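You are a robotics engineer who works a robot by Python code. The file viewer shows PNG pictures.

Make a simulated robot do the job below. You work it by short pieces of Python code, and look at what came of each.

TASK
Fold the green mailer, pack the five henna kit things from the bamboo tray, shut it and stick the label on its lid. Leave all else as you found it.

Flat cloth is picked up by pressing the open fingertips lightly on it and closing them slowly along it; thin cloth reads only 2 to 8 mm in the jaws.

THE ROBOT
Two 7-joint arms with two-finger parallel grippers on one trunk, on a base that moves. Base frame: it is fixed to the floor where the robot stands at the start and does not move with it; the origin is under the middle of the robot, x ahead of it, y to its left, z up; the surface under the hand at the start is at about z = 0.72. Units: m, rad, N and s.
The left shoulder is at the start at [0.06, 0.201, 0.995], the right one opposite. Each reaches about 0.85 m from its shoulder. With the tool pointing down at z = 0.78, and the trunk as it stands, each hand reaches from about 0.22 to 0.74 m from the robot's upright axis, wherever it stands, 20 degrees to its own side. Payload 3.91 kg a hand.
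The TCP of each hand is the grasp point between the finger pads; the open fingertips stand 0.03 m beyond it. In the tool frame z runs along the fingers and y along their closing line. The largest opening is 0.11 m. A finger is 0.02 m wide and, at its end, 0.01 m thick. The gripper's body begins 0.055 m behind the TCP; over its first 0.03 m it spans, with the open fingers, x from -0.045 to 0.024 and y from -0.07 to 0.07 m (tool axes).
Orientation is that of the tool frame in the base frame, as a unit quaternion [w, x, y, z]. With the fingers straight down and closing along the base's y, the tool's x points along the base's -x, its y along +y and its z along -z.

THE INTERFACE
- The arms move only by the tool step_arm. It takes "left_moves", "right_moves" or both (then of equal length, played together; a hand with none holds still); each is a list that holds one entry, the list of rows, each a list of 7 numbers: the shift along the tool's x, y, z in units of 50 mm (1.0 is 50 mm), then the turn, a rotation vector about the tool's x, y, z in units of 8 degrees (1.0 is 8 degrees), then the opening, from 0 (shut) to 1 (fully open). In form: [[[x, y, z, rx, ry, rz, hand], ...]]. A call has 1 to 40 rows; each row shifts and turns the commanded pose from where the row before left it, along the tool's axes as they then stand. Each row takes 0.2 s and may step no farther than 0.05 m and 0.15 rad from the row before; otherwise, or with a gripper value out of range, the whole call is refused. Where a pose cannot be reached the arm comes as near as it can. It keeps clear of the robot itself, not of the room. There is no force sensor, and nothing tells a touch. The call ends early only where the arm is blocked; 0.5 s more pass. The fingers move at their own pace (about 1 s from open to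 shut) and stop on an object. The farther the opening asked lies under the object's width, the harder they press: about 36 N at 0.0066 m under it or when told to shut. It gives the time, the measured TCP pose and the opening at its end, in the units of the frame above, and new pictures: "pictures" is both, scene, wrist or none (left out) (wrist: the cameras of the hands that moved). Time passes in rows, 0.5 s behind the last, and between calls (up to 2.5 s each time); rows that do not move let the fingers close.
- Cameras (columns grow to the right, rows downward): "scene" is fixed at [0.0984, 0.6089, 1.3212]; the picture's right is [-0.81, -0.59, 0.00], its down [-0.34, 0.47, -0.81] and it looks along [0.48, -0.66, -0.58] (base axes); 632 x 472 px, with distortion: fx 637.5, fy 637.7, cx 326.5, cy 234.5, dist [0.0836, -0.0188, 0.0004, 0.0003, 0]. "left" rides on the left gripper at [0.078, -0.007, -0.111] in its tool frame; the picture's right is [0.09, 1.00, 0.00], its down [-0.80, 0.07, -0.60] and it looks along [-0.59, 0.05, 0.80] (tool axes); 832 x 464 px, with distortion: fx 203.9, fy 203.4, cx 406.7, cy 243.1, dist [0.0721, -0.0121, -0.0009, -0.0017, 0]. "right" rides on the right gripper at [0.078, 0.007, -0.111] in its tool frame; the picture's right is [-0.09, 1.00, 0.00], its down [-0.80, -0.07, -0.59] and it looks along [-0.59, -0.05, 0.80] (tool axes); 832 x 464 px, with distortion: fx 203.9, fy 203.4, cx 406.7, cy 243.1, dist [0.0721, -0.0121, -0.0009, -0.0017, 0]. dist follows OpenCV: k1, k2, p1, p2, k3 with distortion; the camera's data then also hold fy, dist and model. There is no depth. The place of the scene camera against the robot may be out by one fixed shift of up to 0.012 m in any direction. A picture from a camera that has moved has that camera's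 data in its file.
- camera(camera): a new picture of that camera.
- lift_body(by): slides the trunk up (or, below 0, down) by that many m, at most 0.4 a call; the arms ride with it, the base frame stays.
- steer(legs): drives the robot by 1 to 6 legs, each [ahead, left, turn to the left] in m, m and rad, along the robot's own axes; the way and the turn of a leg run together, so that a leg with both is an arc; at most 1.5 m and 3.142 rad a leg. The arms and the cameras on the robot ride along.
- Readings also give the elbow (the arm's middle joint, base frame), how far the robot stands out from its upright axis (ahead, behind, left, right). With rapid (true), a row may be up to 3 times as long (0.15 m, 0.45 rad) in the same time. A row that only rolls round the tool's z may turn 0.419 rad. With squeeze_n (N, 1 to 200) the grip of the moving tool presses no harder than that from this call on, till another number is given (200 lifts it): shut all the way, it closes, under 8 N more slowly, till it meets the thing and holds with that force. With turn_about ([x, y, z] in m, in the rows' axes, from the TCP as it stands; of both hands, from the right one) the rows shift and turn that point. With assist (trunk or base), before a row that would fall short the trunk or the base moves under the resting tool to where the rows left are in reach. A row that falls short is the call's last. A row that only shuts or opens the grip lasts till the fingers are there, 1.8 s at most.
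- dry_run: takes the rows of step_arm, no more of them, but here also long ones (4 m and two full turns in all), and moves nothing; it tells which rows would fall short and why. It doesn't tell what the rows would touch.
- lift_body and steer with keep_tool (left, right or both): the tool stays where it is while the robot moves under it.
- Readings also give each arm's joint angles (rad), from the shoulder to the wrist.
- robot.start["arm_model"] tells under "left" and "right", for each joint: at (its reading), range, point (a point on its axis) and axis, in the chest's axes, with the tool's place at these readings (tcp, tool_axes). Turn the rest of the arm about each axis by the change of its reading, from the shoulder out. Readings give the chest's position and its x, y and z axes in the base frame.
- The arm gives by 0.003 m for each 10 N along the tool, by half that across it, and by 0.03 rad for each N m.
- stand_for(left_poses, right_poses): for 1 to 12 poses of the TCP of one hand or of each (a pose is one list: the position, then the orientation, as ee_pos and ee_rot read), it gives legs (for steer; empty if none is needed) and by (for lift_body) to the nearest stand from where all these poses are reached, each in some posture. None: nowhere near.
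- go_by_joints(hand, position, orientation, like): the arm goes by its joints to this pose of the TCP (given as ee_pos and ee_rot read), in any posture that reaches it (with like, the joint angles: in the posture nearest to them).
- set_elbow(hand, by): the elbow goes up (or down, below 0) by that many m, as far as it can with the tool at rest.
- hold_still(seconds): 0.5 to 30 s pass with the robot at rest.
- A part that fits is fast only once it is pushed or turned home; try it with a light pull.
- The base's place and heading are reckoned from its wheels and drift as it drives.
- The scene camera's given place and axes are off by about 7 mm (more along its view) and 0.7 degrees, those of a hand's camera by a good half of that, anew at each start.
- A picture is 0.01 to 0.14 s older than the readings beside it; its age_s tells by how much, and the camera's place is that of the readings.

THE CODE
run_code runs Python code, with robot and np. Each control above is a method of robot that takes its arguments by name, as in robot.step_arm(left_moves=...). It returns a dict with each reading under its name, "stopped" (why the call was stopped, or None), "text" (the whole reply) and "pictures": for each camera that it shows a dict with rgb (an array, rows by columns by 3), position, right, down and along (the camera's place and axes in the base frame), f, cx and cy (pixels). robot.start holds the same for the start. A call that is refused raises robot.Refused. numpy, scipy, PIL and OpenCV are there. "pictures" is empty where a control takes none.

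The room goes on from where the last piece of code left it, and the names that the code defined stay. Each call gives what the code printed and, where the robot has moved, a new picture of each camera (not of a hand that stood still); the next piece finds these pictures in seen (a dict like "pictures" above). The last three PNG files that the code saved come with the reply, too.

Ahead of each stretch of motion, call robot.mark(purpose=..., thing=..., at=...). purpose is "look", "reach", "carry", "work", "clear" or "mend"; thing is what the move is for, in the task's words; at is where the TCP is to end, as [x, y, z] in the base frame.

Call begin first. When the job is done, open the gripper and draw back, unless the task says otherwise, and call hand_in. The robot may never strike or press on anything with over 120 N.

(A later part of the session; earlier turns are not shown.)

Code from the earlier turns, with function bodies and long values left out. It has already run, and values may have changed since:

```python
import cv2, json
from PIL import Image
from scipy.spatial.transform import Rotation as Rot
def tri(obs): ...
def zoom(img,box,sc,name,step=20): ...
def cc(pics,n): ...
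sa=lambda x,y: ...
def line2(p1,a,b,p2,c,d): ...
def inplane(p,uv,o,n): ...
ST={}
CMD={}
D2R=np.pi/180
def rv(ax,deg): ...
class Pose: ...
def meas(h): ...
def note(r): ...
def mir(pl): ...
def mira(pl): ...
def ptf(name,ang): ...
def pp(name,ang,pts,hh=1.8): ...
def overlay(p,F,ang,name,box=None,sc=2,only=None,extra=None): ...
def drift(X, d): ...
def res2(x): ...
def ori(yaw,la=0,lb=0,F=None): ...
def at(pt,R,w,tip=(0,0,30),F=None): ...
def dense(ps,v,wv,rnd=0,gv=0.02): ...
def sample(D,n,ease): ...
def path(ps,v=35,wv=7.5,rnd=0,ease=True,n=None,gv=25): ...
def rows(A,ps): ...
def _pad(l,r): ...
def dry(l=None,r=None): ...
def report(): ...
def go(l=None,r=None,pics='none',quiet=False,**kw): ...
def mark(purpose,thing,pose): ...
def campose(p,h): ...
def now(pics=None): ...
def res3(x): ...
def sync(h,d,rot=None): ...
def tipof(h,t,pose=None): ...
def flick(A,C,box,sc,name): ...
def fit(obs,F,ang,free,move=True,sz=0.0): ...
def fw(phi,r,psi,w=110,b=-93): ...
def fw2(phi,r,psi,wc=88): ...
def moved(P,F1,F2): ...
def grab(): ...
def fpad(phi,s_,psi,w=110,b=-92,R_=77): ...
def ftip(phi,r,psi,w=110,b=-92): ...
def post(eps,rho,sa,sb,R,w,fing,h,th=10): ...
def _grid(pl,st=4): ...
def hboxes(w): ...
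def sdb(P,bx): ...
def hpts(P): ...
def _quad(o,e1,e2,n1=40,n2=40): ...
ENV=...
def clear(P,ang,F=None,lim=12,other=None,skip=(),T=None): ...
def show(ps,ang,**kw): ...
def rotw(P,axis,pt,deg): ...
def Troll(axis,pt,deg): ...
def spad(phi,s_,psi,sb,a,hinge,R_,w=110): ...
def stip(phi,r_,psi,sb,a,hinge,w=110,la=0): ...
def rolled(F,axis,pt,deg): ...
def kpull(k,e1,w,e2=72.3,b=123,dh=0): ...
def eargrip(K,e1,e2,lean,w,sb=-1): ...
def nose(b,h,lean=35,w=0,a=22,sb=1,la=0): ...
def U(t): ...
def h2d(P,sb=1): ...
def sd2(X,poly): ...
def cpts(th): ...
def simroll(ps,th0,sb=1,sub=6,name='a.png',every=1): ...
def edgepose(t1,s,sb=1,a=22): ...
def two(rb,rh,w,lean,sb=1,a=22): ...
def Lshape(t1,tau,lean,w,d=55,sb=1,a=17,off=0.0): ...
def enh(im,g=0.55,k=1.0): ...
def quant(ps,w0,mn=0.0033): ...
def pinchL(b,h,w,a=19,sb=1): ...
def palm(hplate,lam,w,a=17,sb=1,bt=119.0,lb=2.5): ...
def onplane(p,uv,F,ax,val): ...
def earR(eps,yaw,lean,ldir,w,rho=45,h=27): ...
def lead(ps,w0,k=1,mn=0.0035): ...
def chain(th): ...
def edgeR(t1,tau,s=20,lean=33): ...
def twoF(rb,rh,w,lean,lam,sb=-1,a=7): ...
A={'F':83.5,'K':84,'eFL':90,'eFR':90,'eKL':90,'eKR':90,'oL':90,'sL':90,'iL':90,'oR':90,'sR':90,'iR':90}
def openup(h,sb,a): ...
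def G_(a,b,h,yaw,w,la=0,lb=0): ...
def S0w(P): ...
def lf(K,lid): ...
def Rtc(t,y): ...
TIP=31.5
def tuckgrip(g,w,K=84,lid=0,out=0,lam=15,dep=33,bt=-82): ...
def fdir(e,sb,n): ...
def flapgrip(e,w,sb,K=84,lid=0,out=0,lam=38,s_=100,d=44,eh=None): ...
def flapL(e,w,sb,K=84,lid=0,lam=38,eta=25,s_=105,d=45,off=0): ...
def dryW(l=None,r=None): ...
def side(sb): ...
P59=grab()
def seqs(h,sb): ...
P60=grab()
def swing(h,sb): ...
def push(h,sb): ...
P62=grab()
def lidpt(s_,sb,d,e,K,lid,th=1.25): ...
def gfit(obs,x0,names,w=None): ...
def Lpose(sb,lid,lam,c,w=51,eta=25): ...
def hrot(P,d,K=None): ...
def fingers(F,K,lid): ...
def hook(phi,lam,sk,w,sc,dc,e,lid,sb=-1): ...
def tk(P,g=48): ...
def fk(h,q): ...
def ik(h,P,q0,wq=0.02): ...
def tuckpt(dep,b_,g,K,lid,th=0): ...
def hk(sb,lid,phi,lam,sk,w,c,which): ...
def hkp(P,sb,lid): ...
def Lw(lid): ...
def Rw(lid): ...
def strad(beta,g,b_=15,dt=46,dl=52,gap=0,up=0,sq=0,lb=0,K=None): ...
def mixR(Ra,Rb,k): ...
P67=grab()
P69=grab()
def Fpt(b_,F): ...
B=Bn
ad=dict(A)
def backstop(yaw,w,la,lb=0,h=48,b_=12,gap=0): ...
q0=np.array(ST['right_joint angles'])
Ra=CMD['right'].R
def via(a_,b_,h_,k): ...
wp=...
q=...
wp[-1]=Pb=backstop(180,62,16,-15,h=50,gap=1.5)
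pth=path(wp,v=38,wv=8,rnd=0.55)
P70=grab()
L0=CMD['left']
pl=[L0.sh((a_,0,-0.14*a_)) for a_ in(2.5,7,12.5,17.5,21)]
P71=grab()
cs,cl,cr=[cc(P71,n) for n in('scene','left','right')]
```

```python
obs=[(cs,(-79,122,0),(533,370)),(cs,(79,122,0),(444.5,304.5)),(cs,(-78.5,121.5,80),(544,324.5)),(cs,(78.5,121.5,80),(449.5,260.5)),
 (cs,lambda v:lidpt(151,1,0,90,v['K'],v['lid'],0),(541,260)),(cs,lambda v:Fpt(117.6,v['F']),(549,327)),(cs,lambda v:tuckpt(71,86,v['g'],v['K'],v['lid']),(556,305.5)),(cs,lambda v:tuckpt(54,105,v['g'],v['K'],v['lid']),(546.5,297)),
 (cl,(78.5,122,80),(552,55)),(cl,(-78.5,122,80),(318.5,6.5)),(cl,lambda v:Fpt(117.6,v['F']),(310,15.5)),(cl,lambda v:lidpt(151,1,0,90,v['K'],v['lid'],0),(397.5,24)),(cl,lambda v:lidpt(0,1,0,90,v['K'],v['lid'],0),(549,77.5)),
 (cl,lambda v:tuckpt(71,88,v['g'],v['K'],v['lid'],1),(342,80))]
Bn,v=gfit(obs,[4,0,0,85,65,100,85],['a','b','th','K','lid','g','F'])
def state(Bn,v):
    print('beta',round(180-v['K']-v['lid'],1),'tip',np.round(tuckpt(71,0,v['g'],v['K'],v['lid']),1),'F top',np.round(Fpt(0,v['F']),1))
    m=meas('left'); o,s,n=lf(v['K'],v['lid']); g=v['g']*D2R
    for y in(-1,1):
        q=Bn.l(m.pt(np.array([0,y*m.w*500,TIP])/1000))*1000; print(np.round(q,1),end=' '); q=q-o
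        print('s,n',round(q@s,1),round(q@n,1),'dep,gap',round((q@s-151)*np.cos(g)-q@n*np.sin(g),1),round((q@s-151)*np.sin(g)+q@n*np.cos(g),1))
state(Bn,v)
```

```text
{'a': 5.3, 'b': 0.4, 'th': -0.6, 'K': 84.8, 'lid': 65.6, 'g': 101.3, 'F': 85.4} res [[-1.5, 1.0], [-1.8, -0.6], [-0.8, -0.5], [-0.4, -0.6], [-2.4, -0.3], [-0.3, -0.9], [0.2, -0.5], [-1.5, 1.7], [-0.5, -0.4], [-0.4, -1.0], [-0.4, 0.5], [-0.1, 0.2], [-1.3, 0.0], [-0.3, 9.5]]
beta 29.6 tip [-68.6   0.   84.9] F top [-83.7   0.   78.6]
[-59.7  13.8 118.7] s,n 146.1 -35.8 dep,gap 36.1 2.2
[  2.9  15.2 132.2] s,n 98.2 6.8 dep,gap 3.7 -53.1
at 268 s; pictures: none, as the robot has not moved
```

```python
B=Bn; KK=84.8; A['K']=KK; A['F']=85.4
L0=CMD['left']
pl=[hrot(L0,d) for d in(1.3,4,7.3,10,11.3)]
dry(l=pl)
mark('work','lid of the green mailer',pl[-1])
go(l=pl)
P72=grab()
cs,cl,cr=[cc(P72,n) for n in('scene','left','right')]
ad.update(K=KK,F=85.4,lid=65.6+11.3,tuck=101)
overlay(cs,B,ad,'o_scene.png',box=(430,190,632,385),sc=5,only=['lid','tuck','F','dL'])
overlay(cl,B,ad,'o_left.png',box=(280,0,600,300),sc=3.6,only=['lid','tuck','F'])
```

```text
dry(5 rows): every row is in reach
t 269.6 rows 5
left tcp [-48.9  14.  132.6] err [-1.6  0.2  2.3] rot err [0.05 0.52 0.04] w 63.9/63.0 [-1.038, 0.668, -0.248, 2.189, -0.969, 0.487, 0.185]
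right tcp [100.9   6.   78.8] err [ 2.2  1.4 -0.5] rot err [ 0.19 -0.18 -0.04] w 61.7/62.0 [0.302, 1.372, 1.108, 1.34, -1.075, 1.433, -2.274]
at 270 s; pictures: scene, left, o_scene.png, o_left.png
```

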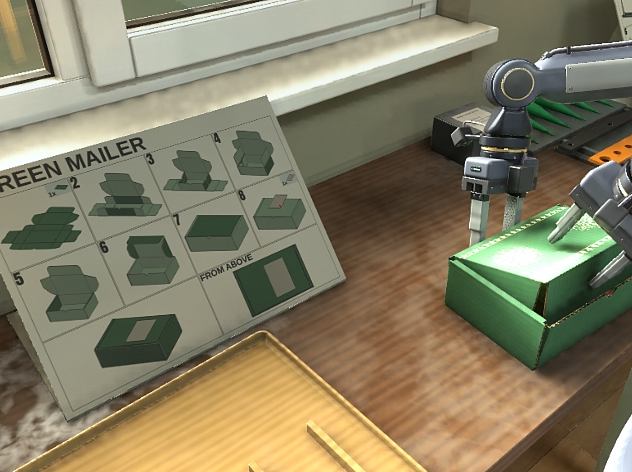

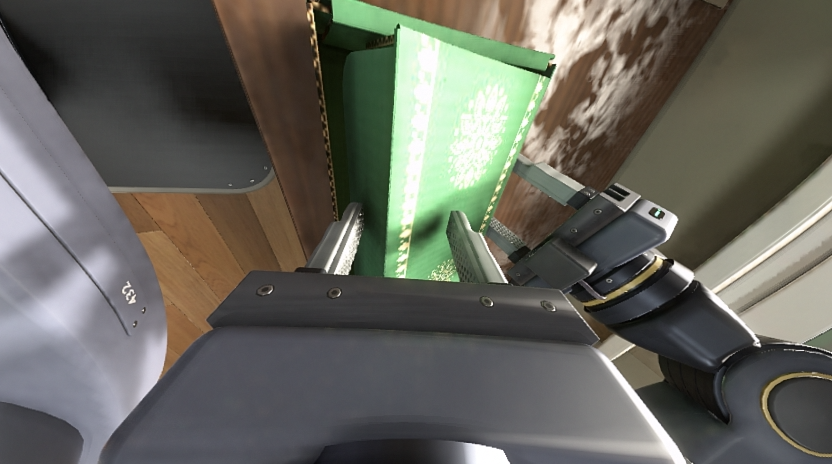

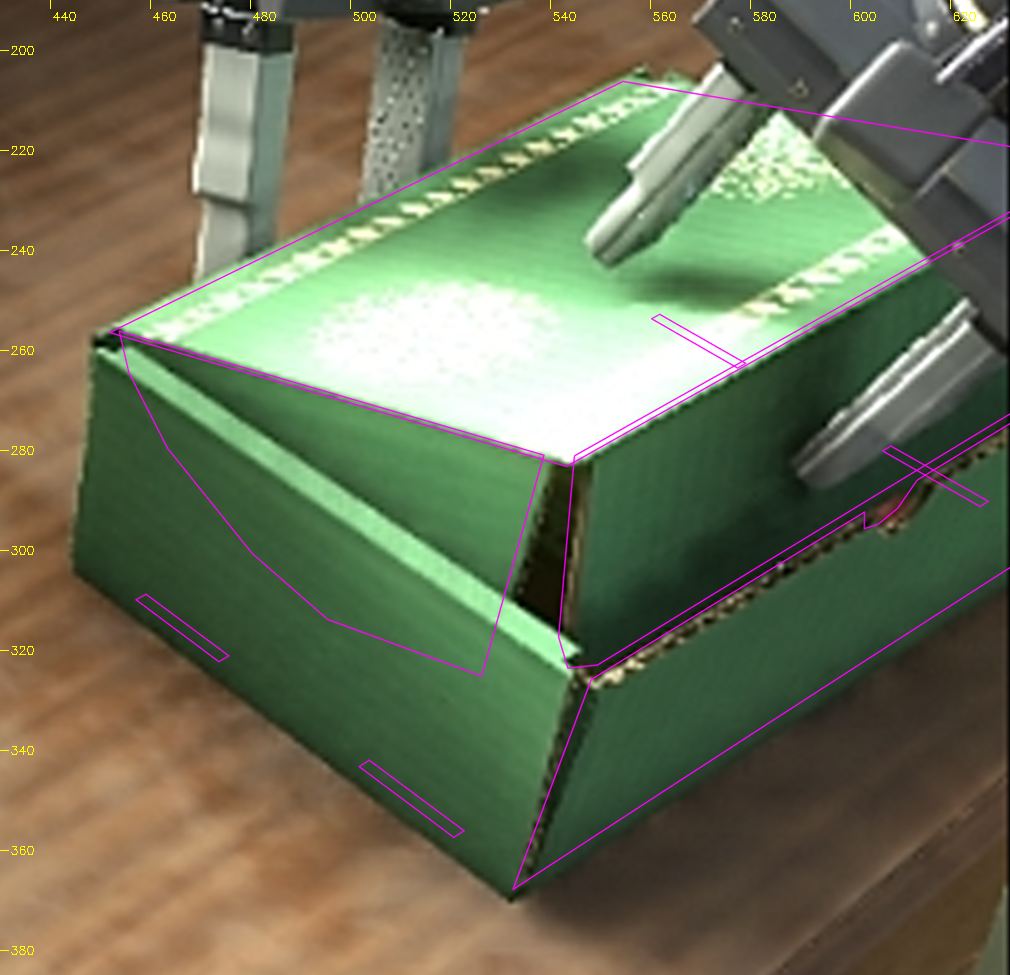

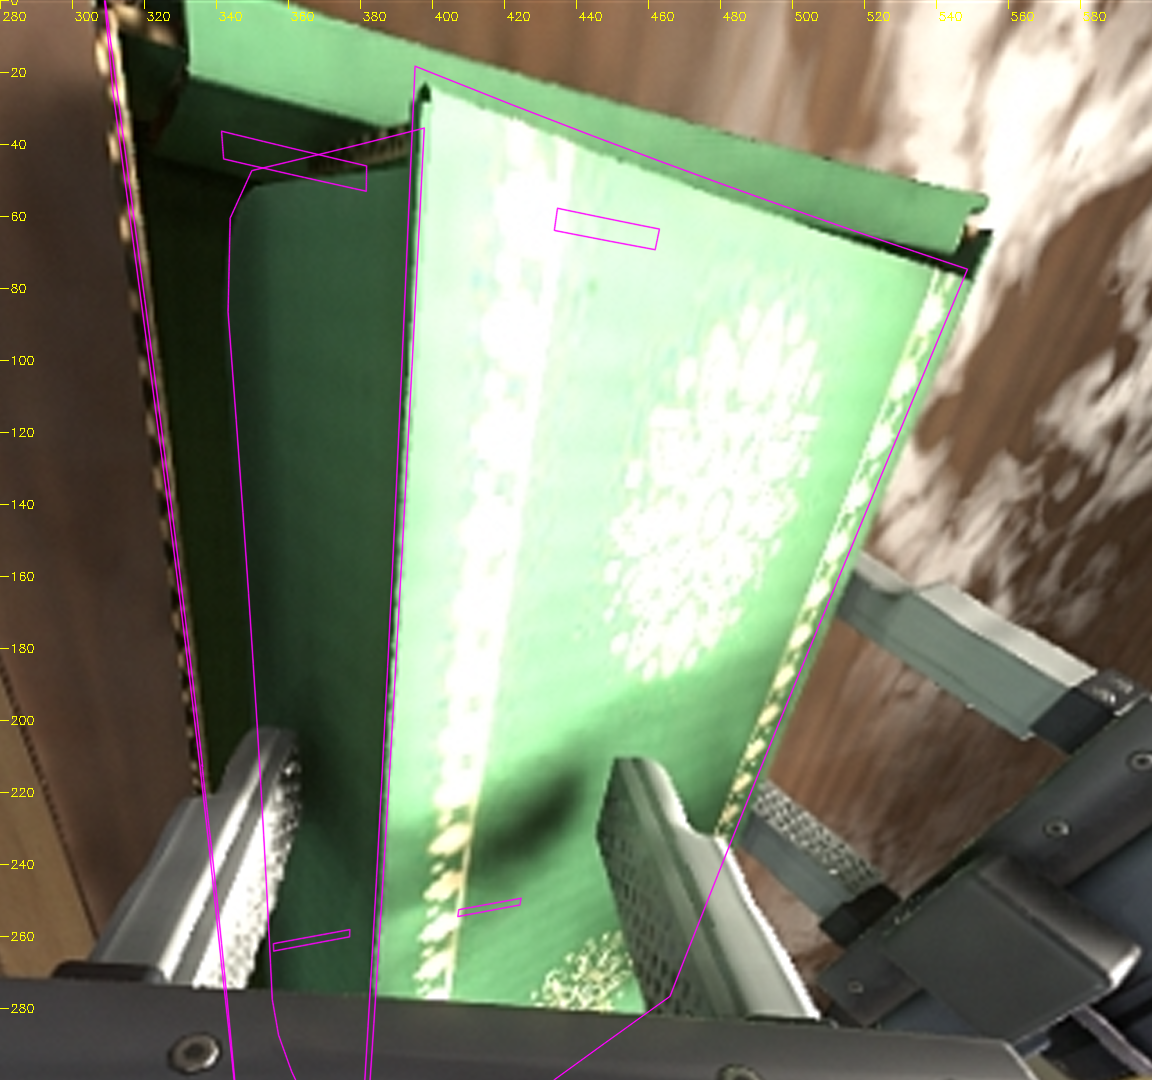

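```python
def presslid(beta,lean,w,s_=98,gap=0,b_=14):
    o,s,n=lf(KK,180-KK-beta); c=np.array([np.cos(lean*D2R),0,np.sin(lean*D2R)]); t=np.array([-c[2],0,c[0]])
    return at(o+s_*s+(1.25+gap)*n+np.array([0,b_,0]),Rtc(t,c),w,tip=(0,w/2,TIP))
P0_=presslid(18.3,23.3,63,gap=5); print((P0_.p-CMD['left'].p)@B.R*1000,Rot.from_matrix(P0_.R@CMD['left'].R.T).as_rotvec()@B.R/D2R)
pl=[presslid(18.3,19,66.5,gap=3),presslid(18,12.5,71,gap=1),presslid(16.5,6,76),presslid(13,1.5,76),presslid(8.5,0,76),presslid(4.5,0,76),presslid(1.5,0,76),presslid(-0.4,0,76),presslid(-1.3,0,76)]
pl=lead(pl,0.063); print([round(P.w*1000) for P in pl]); dry(l=pl)
mark('work','lid of the green mailer',pl[-1])
go(l=pl)
print('tip',np.round(B.l(meas('left').pt([0,0.038,TIP/1000]))*1000,1))
P73=grab()
cs,cl,cr=[cc(P73,n) for n in('scene','left','right')]
ad.update(lid=180-KK,tuck=83)
Image.fromarray(zoom(enh(P73['scene']['rgb']),(430,190,632,385),6,None,10)).save('z0.png')
overlay(cl,B,ad,'o_left.png',box=(240,0,640,300),sc=3.2,only=['lid','F'])
```

```text
[-0.1642  0.2749  0.7319] [ 0.2436  0.3794 -1.2403]
[71, 76, 76, 76, 76, 76, 76, 76, 76]
dry(9 rows): every row is in reach
t 271.8 rows 9
left tcp [-49.8  14.2 110.8] err [1.2 0.2 2.5] rot err [-0.04 -0.25  0.41] w 75.8/76.0 [-0.59, 0.726, 0.079, 1.998, -0.525, 0.705, -0.403]
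right tcp [98.7  5.9 77.5] err [ 0.   1.3 -1.8] rot err [ 0.26 -0.01 -0.27] w 61.7/62.0 [0.302, 1.372, 1.108, 1.342, -1.073, 1.433, -2.271]
tip [-11.7  14.4  79.4]
at 272 s; pictures: scene, left, z0.png, o_left.png
```

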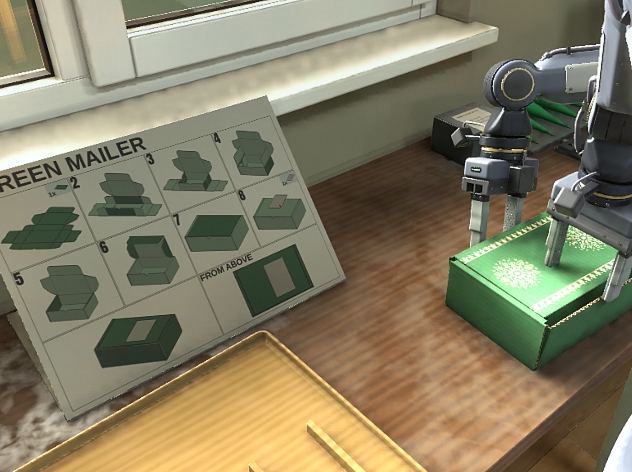

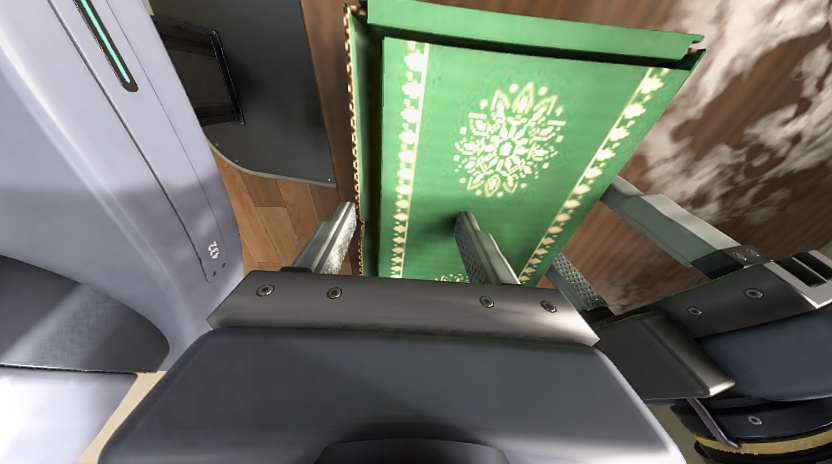

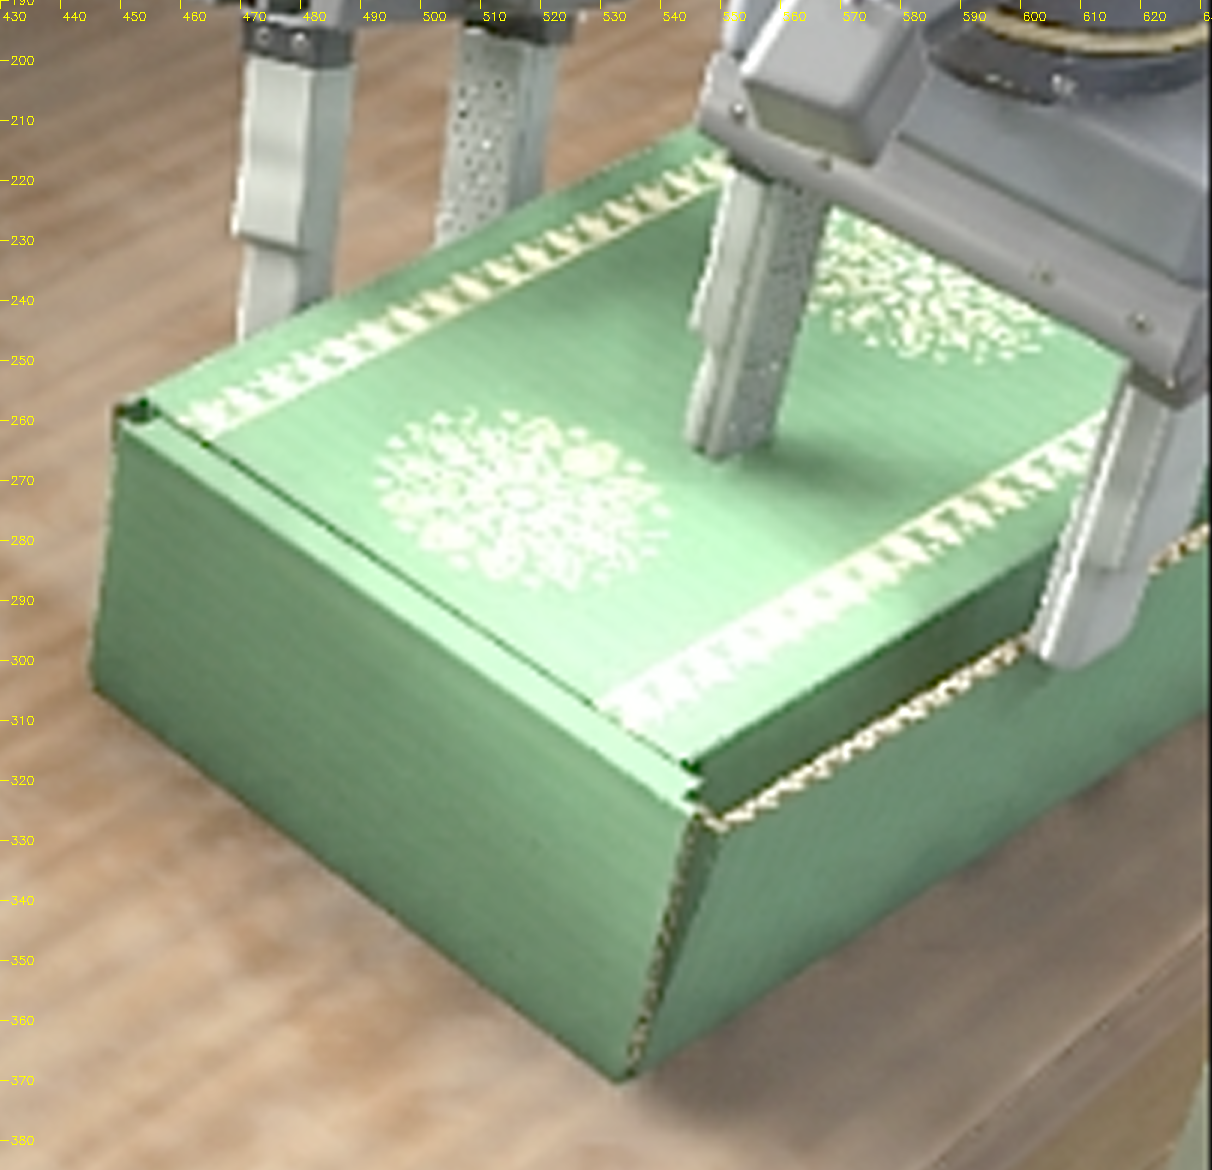

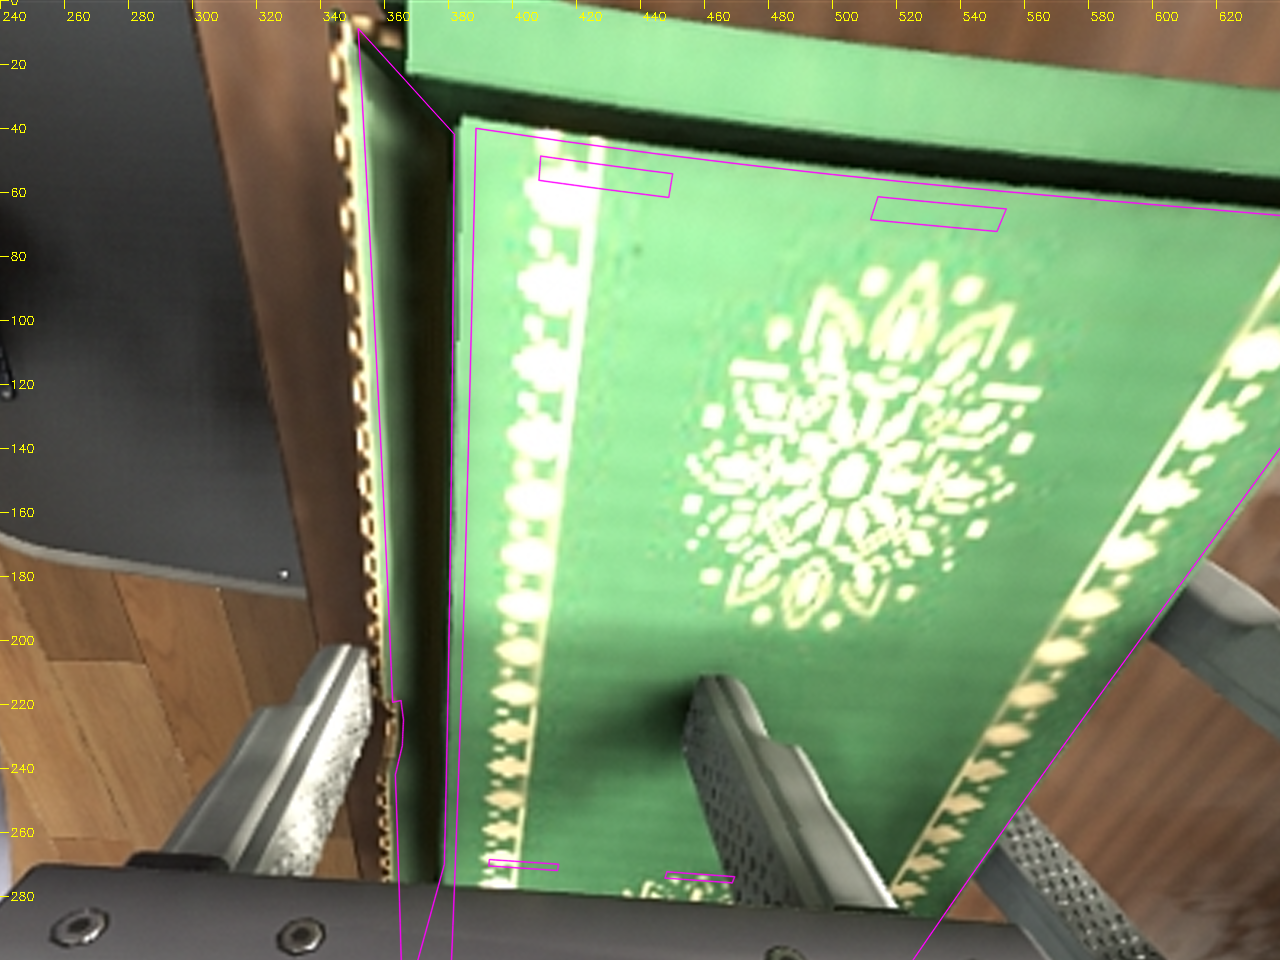

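```python
Image.fromarray(zoom(P69['scene']['rgb'],(425,90,535,175),11,None,10)).save('z0.png')
Image.fromarray(zoom(P60['right']['rgb'],(75,50,265,200),7,None,10)).save('z1.png')
im1=zoom(P67['left']['rgb'],(525,10,665,150),5,None,10); im2=zoom(P62['left']['rgb'],(545,140,725,230),5,None,10); im3=zoom(P59['right']['rgb'],(250,150,350,220),7,None,10)
W_=max(im1.shape[1]+im3.shape[1],im2.shape[1]); c=np.zeros((im1.shape[0]+im2.shape[0],W_,3),np.uint8)
c[:im1.shape[0],:im1.shape[1]]=im1; c[:im3.shape[0],im1.shape[1]:im1.shape[1]+im3.shape[1]]=im3; c[im1.shape[0]:,:im2.shape[1]]=im2
Image.fromarray(c).save('z2.png')
```

```text
at 272 s; pictures: z0.png, z1.png, z2.png
```

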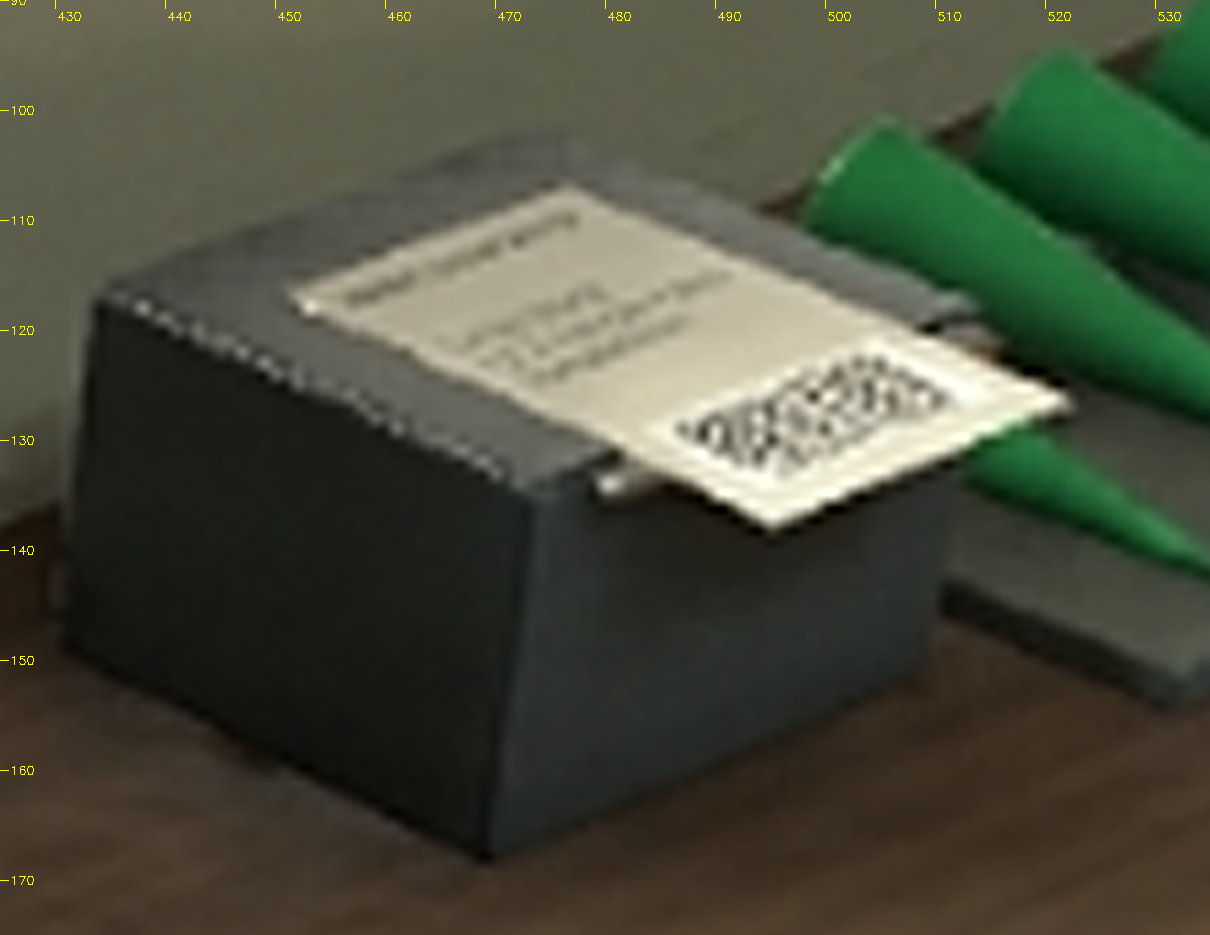

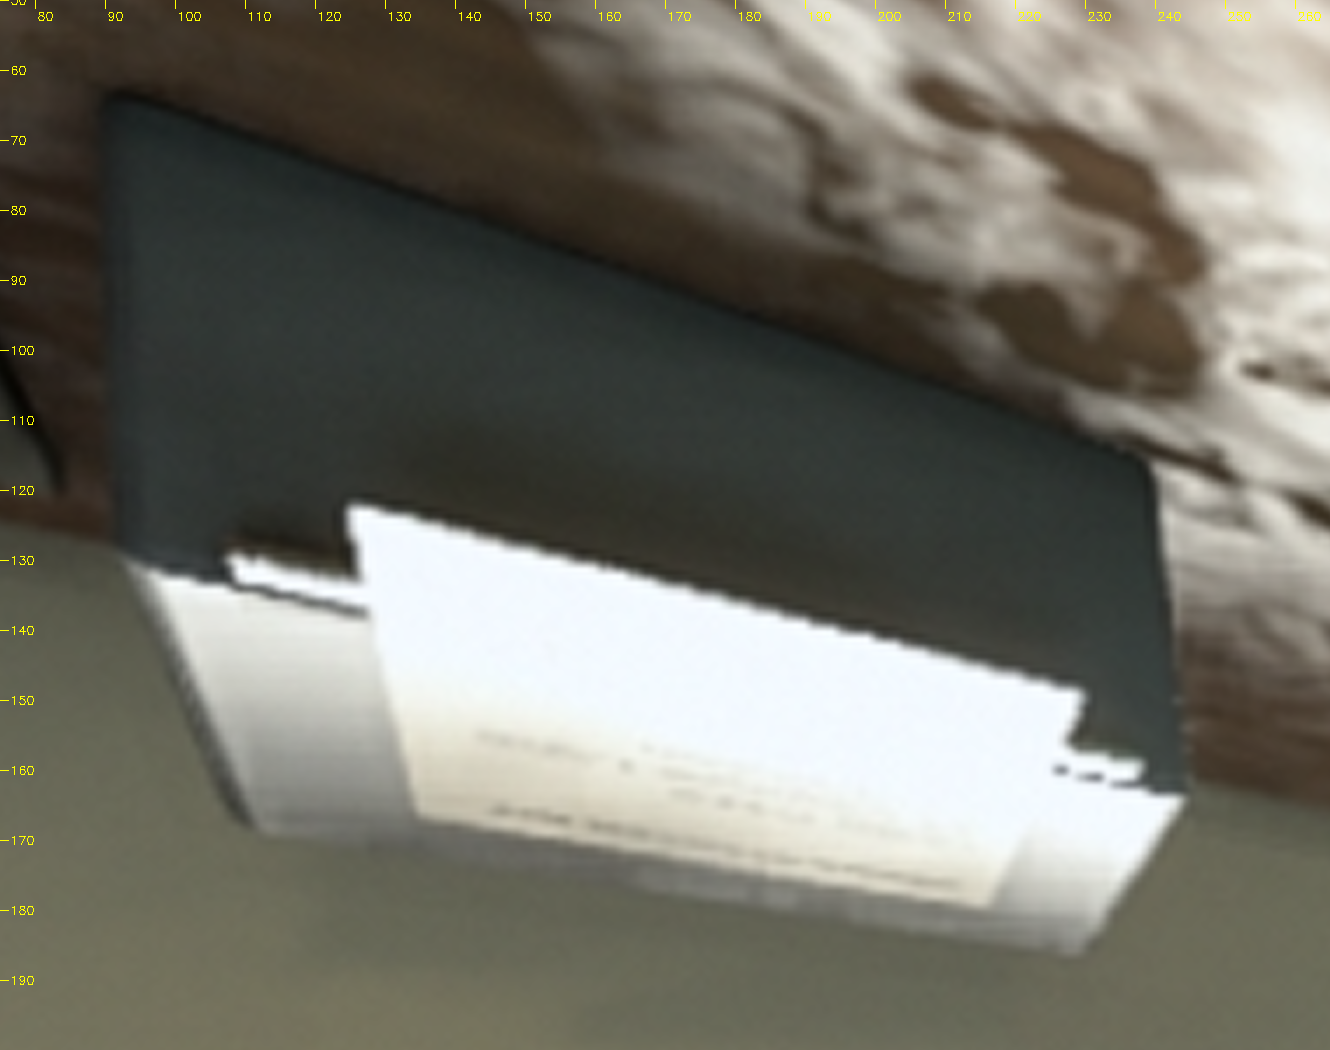

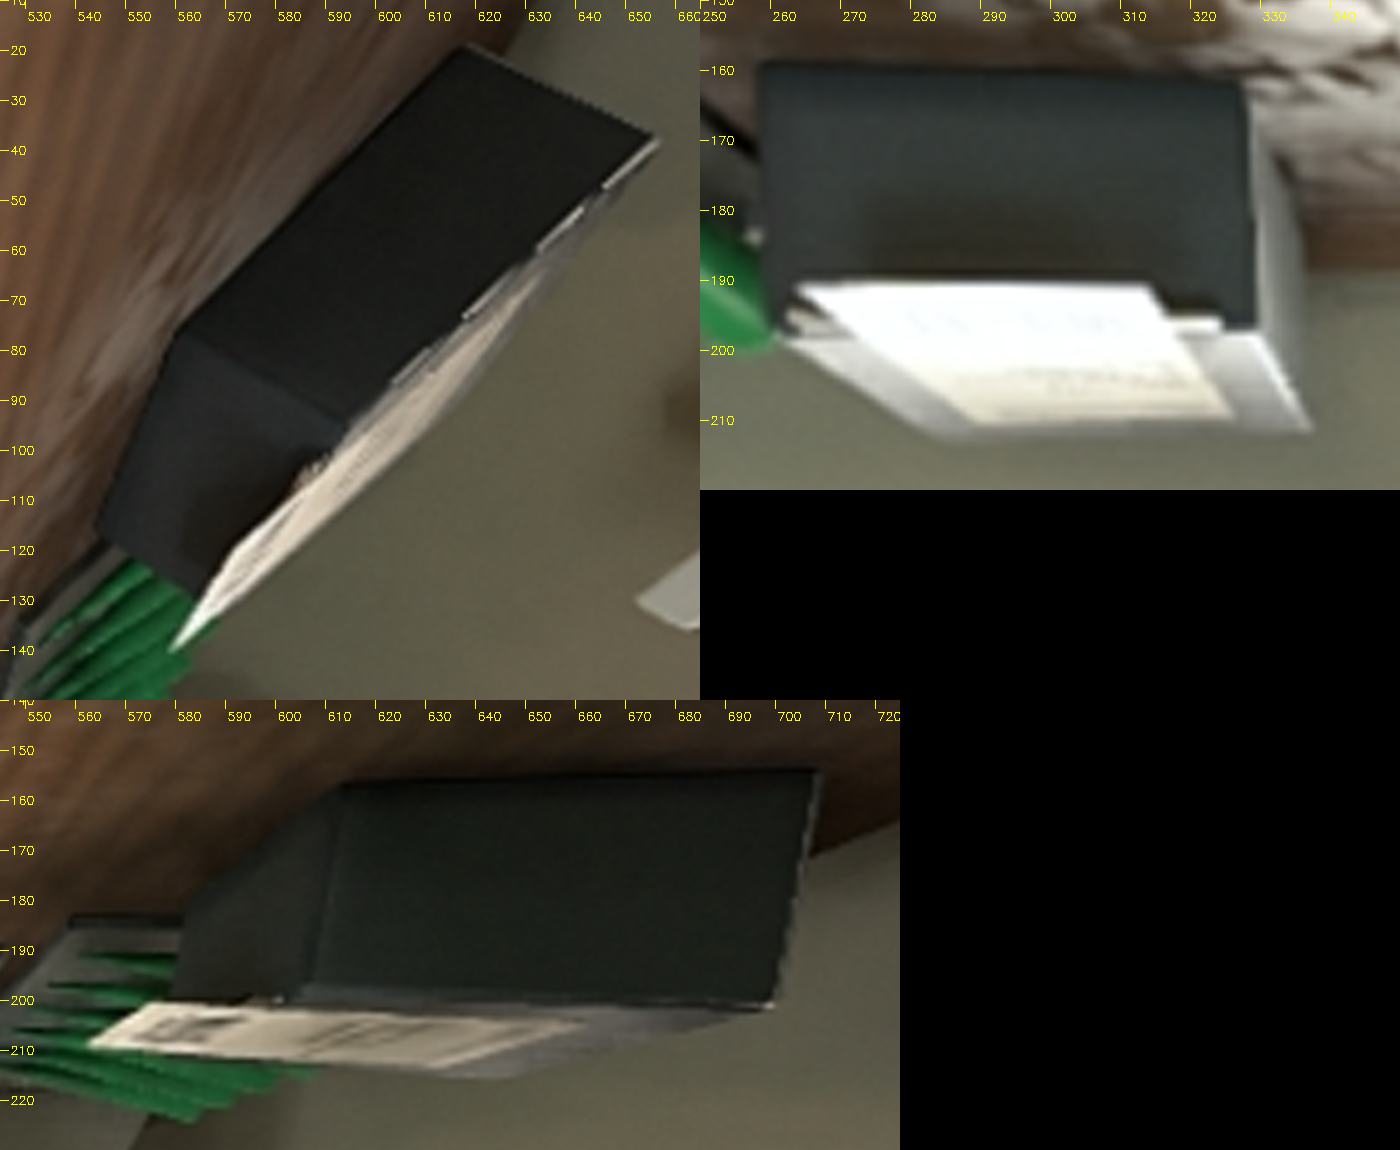

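```python
s69=cc(P69,'scene'); r60=cc(P60,'right'); l62=cc(P62,'left'); r59=cc(P59,'right'); l67=cc(P67,'left')
LAB={}
for nm,ob in dict(FL=[(s69,(495.3,138.3)),(r60,(230,148.7)),(l62,(574.5,200.5)),(r59,(314,190.5))],
                  FR=[(s69,(523,126.7)),(r60,(124.5,122)),(l62,(561.5,209.5)),(r59,(263.5,190.5)),(l67,(559,140.5))],
                  BL=[(s69,(451,117)),(r60,(216.7,179.3)),(l62,(663,203.5)),(r59,(326.3,209.5))],
                  BR=[(s69,(477,107)),(r60,(134.5,166.5)),(l62,(633,213.5)),(r59,(289.5,210.5))],
                  dFL=[(s69,(472.7,134.7)),(r60,(244.5,163.7)),(r59,(329.7,197.3))],
                  dFR=[(s69,(514,118)),(r60,(93,130)),(r59,(260,198))],
                  barL=[(s69,(479.5,134)),(r60,(238,160.3)),(r59,(324.3,196))]).items():
    X,e=tri(ob); LAB[nm]=X; print(nm,np.round(B.l(X)*1000,1),np.round(np.array(e)*1000,1),np.round(X,4))
for a_,b_ in(('FL','FR'),('BL','BR'),('FL','BL'),('FR','BR')): d=(LAB[b_]-LAB[a_])@B.R*1000; print(a_,b_,np.round(np.linalg.norm(d),1),np.round(np.degrees(np.arctan2(d[1],d[0])),1))
Image.fromarray(zoom(np.rot90(enh(P60['left']['rgb']),2).copy(),(0,220,330,464),4,None,1000)).save('z0.png')
Image.fromarray(zoom(np.rot90(P59['left']['rgb'],2).copy(),(0,150,380,370),3.6,None,1000)).save('z1.png')
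Image.fromarray(zoom(P69['scene']['rgb'],(170,160,350,340),6,None,1000)).save('z2.png')
```

```text
FL [ 302.9 -223.4   74.1] [1.7 1.  1.2 1.3] [ 0.4984 -0.4418  0.7932]
FR [ 306.  -299.9   74.4] [1.7 1.2 1.8 1.9 2.7] [ 0.479  -0.5158  0.7936]
BL [ 416.5 -220.9   74.8] [0.5 1.5 0.8 1.9] [ 0.6077 -0.4726  0.7939]
BR [ 419.  -296.8   75.6] [0.9 1.1 0.4 1.6] [ 0.588  -0.5459  0.7948]
dFL [ 340.  -202.2   72.6] [1.  1.4 1.9] [ 0.5401 -0.4324  0.7917]
dFR [ 342.2 -319.6   73.4] [1.1 1.2 1.9] [ 0.5078 -0.5453  0.7926]
barL [ 331.6 -211.1   73.8] [0.5 1.3 1.7] [ 0.5294 -0.4384  0.7929]
FL FR 76.5 -87.7
BL BR 76.0 -88.1
FL BL 113.6 1.3
FR BR 113.1 1.6
at 272 s; pictures: z0.png, z1.png, z2.png
```

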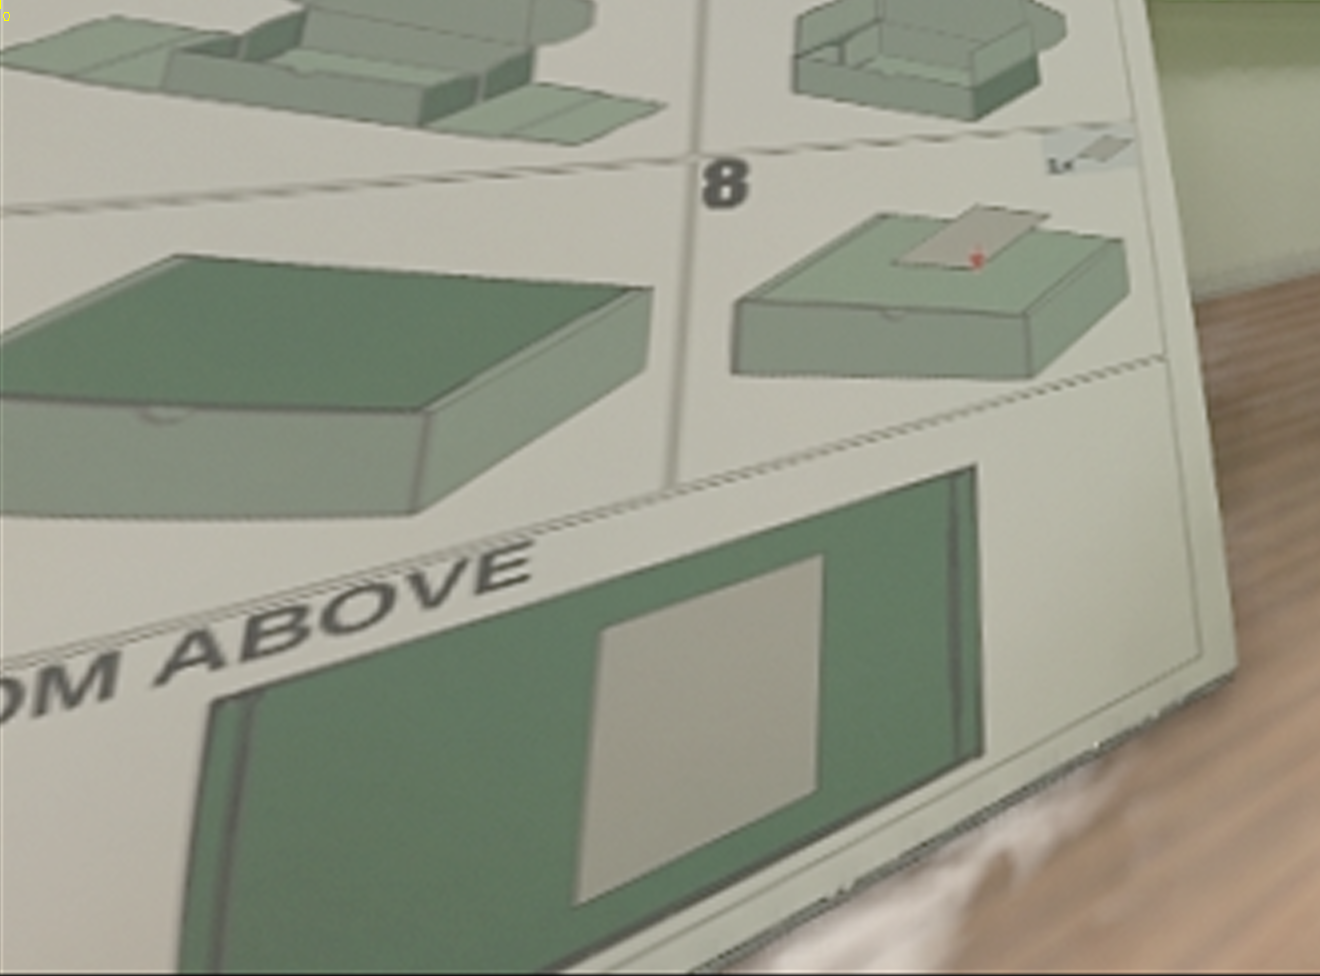

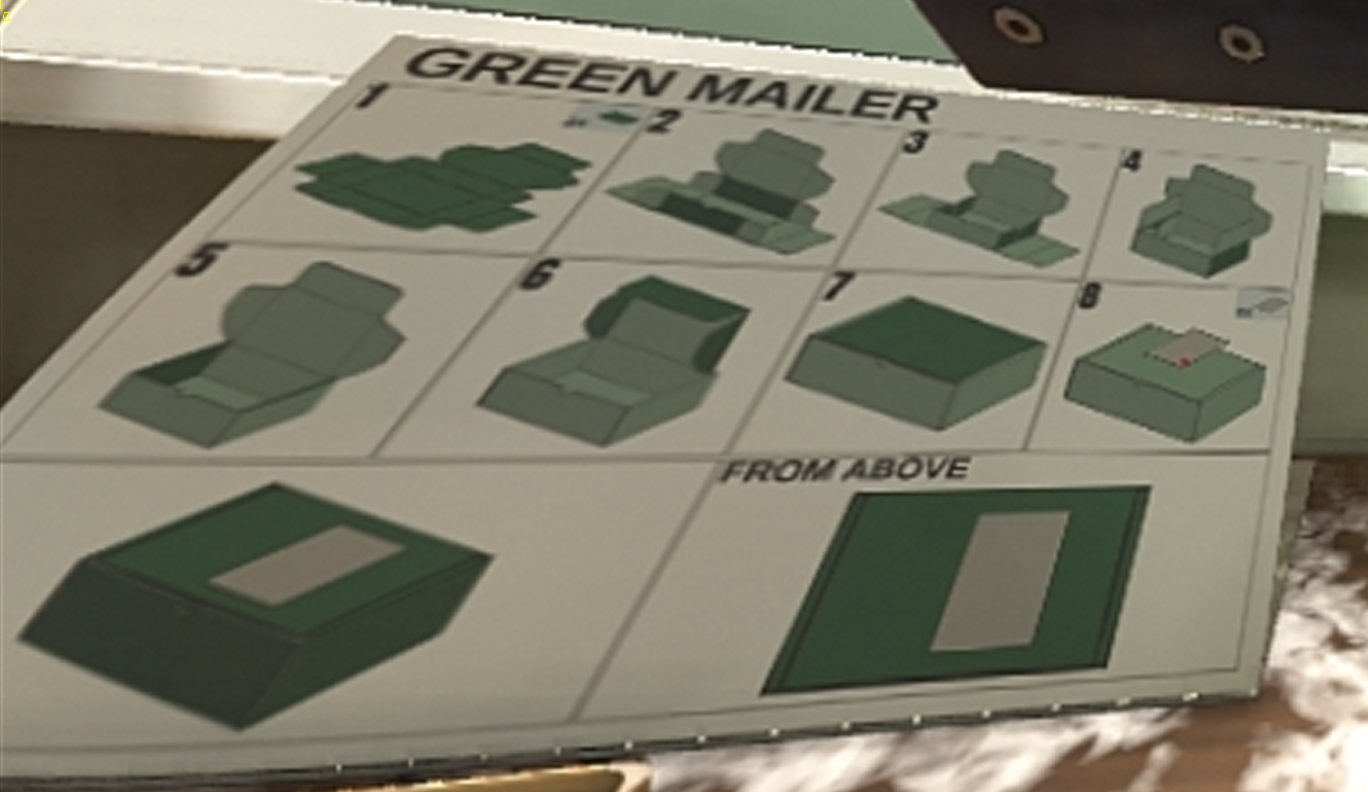

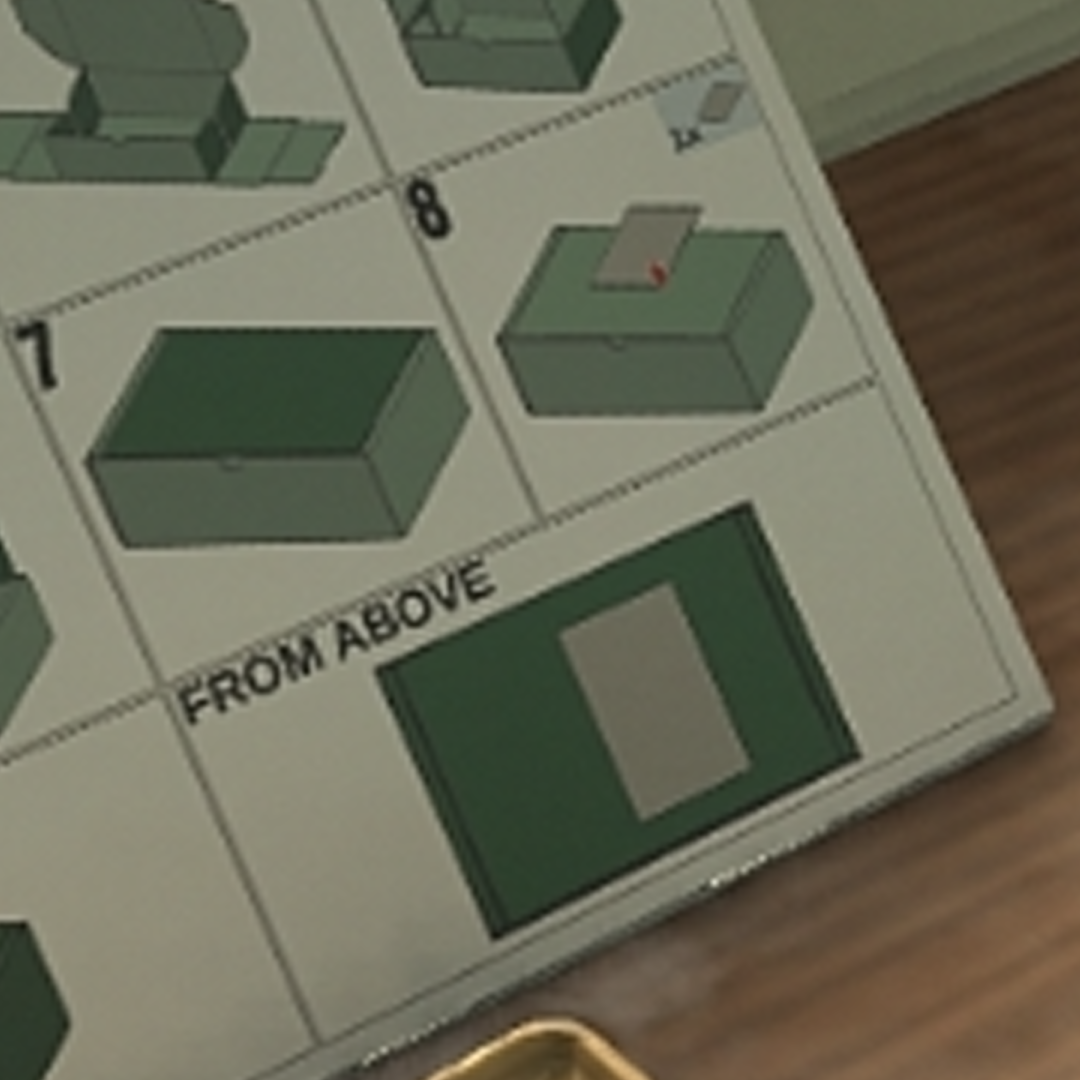

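```python
Hm=cv2.getPerspectiveTransform(np.float32([(376,667),(751,502),(862,756),(493,941)]),np.float32([(80,122.3),(80,-122.3),(-80,-122.3),(-80,122.3)]))
print(np.round(cv2.perspectiveTransform(np.float32([[(559,632),(670,582),(751,767),(641,823)]]),Hm)[0],1).tolist())
for k,X in ENV.items(): Q=B.l(X)*1000; print(k,np.round(Q.min(0)),np.round(Q.max(0)))
def lori(psi,p,cam=-1,roll=0):
    "hand points along +a turned psi toward +b, pitched p down; closing line upright; camera on side cam (-1 right)"
    d=np.array([np.cos(psi*D2R),np.sin(psi*D2R),0]); z=d*np.cos(p*D2R)-np.array([0,0,1])*np.sin(p*D2R)
    x=cam*np.array([-d[1],d[0],0]); R=np.c_[x,np.cross(z,x),z]
    return B.R@R@Rot.from_rotvec([0,0,roll*D2R]).as_matrix()
ad.update(lid=180-KK,tuck=83)
import re
for psi in(0,15,25):
  for cam in(-1,1):
    Pg=at((319,-270,74.3),lori(psi+1.6,6,cam),20,tip=(0,0,TIP)); Pp=at((-35,-35,92),lori(psi,7,cam),0,tip=(0,0,TIP))
    print('psi',psi,'cam',cam,'|',clear(Pg,ad,lim=25),'|',clear(Pp,ad,lim=15,skip=('lid',)))
    q2R_=lambda R:np.roll(Rot.from_matrix(R).as_quat(),1).tolist()
    print('   ',robot.stand_for(right_poses=[Pg.p.tolist()+q2R_(Pg.R),Pp.p.tolist()+q2R_(Pp.R)])['text'])
```

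```text
[[56.79999923706055, 18.0], [56.900001525878906, -55.5], [-57.5, -55.79999923706055], [-58.400001525878906, 18.200000762939453]]
card [189. 198.   2.] [395. 625. 237.]
disp [ 340. -333.    2.] [ 449. -205.   69.]
sill [ 394. -523.  186.] [532. 488. 210.]
tray [-176.  340.   26.] [168. 706.  26.]
rtray [ -77. -700.   34.] [ 280. -381.   34.]
psi 0 cam -1 | table 12.2 | F/fin+ 4.6; tuck/fin+ 2.6
    legs: []
by: -0.3
psi 0 cam 1 | table 12.2 | F/fin- 4.6; tuck/fin- 2.6
    legs: []
by: -0.3
psi 15 cam -1 | disp/tip+ 22.9; rtray/wrist 24.0; table 12.2 | F/fin+ 4.5; tuck/fin+ 2.4
    legs: [[0.0, -0.15, 0.0]]
by: -0.1
psi 15 cam 1 | disp/tip- 22.9; rtray/wrist 24.0; table 12.2 | F/fin- 4.5; tuck/fin- 2.4
    legs: [[0.0, -0.15, 0.0]]
by: -0.1
psi 25 cam -1 | disp/tip+ 21.1; rtray/wrist 14.6; table 12.2 | F/fin+ 4.6; tuck/fin+ 2.3
    legs: [[0.0, -0.15, 0.0]]
by: -0.1
psi 25 cam 1 | disp/tip- 21.1; rtray/body 11.6; table 12.2 | F/fin- 4.6; eFR/body 13.9; tuck/fin- 2.3
    legs: [[0.0, -0.15, 0.0]]
by: -0.1
at 272 s; pictures: scene
```

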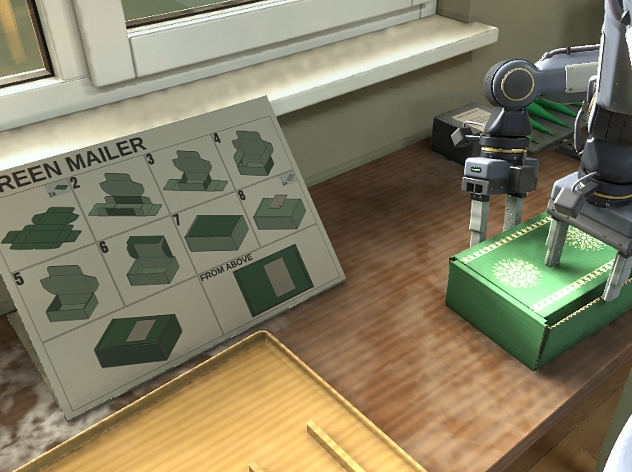

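```python
def dryT(r): return robot.dry_run(right_moves=[rows(CMD['right'],r)])['text']
up=CMD['right'].sh((30,-60,110))
for psi,pg in((0,8),(25,10),(45,12),(90,15)):
  for cam in(-1,1):
    Pg=at((319,-270,74.3),lori(psi+1.6,pg,cam),20,tip=(0,0,TIP))
    mid=Pose(B.w(np.array([200,-230,150])/1000),mixR(up.R,Pg.R,0.6),0.02)
    print('psi',psi,'cam',cam,'GRIP:',dryT([up,mid,Pg])[:170])
    Pp=at((-35,-35,92),lori(psi,8,cam),0,tip=(0,0,TIP))
    seq=[Pp.sh((a_,0,25 if a_>0 else 0)) for a_ in(200,160,120,80,40,0)]
    print('      PLACE:',dryT([up,mid,Pg,Pg.sh((-40,40,50))]+seq)[:230])
```

```text
psi 0 cam -1 GRIP: every row is in reach
      PLACE: right hand would fall short: row 5, 6, 7, 8, 9, 10 (row 5: the arm would meet the other arm; short by 0.037 m and 0.0 rad; the last pose is in reach with the trunk moved by -0.05 m; with assist the robot looks for a place from whi
psi 0 cam 1 GRIP: right hand would fall short: row 3 (row 3: joint 5 at its end (1 is at the shoulder); short by 0.051 m and 0.401 rad; another posture of the arm reaches the last pose; wi
      PLACE: right hand would fall short: row 3, 4, 5, 6, 7, 8, 9, 10 (row 3: joint 5 at its end (1 is at the shoulder); short by 0.051 m and 0.401 rad; the last pose is in reach with the trunk moved by -0.1 m; with assist the robot looks for 
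psi 25 cam -1 GRIP: every row is in reach
      PLACE: right hand would fall short: row 10 (row 10: the arm would meet the robot's body; short by 0.047 m and 0.0 rad; the last pose is in reach with the trunk moved by -0.3 m; with assist the robot looks for a place from which the rows 
psi 25 cam 1 GRIP: right hand would fall short: row 2, 3 (row 2: joint 7 at its end (1 is at the shoulder); short by 0.048 m and 0.384 rad; another posture of the arm reaches the last pose;
      PLACE: right hand would fall short: row 2, 3, 4, 5, 6, 7, 8, 9, 10 (row 2: joint 7 at its end (1 is at the shoulder); short by 0.048 m and 0.384 rad; the last pose is in reach with the trunk moved by -0.3 m; with assist the robot looks f
psi 45 cam -1 GRIP: every row is in reach
      PLACE: right hand would fall short: row 10 (row 10: the arm would meet the robot's body; short by 0.015 m and 0.0 rad; the last pose is in reach with the trunk moved by -0.05 m; with assist the robot looks for a place from which the rows
psi 45 cam 1 GRIP: right hand would fall short: row 2, 3 (row 2: joint 7 at its end (1 is at the shoulder); short by 0.085 m and 0.75 rad; another posture of the arm reaches the last pose; 
      PLACE: right hand would fall short: row 2, 3, 4, 5, 6, 7, 8, 9, 10 (row 2: joint 7 at its end (1 is at the shoulder); short by 0.085 m and 0.75 rad; the last pose is in reach with the trunk moved by -0.05 m; with assist the robot looks f
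psi 90 cam -1 GRIP: right hand would fall short: row 3 (row 3: joint 6, 7 at its end (1 is at the shoulder); short by 0.146 m and 0.401 rad; no clear posture reaches the last pose from here;
      PLACE: right hand would fall short: row 3, 4, 5 (row 3: joint 6, 7 at its end (1 is at the shoulder); short by 0.146 m and 0.401 rad; another posture of the arm reaches the last pose; with assist the robot looks for a place from which th
psi 90 cam 1 GRIP: right hand would fall short: row 2, 3 (row 2: joint 6 at its end (1 is at the shoulder); short by 0.1 m and 0.925 rad; no clear posture reaches the last pose from here; i
      PLACE: right hand would fall short: row 2, 3, 4, 5 (row 2: joint 6 at its end (1 is at the shoulder); short by 0.1 m and 0.925 rad; another posture of the arm reaches the last pose; with assist the robot looks for a place from which the
at 272 s; pictures: scene
```

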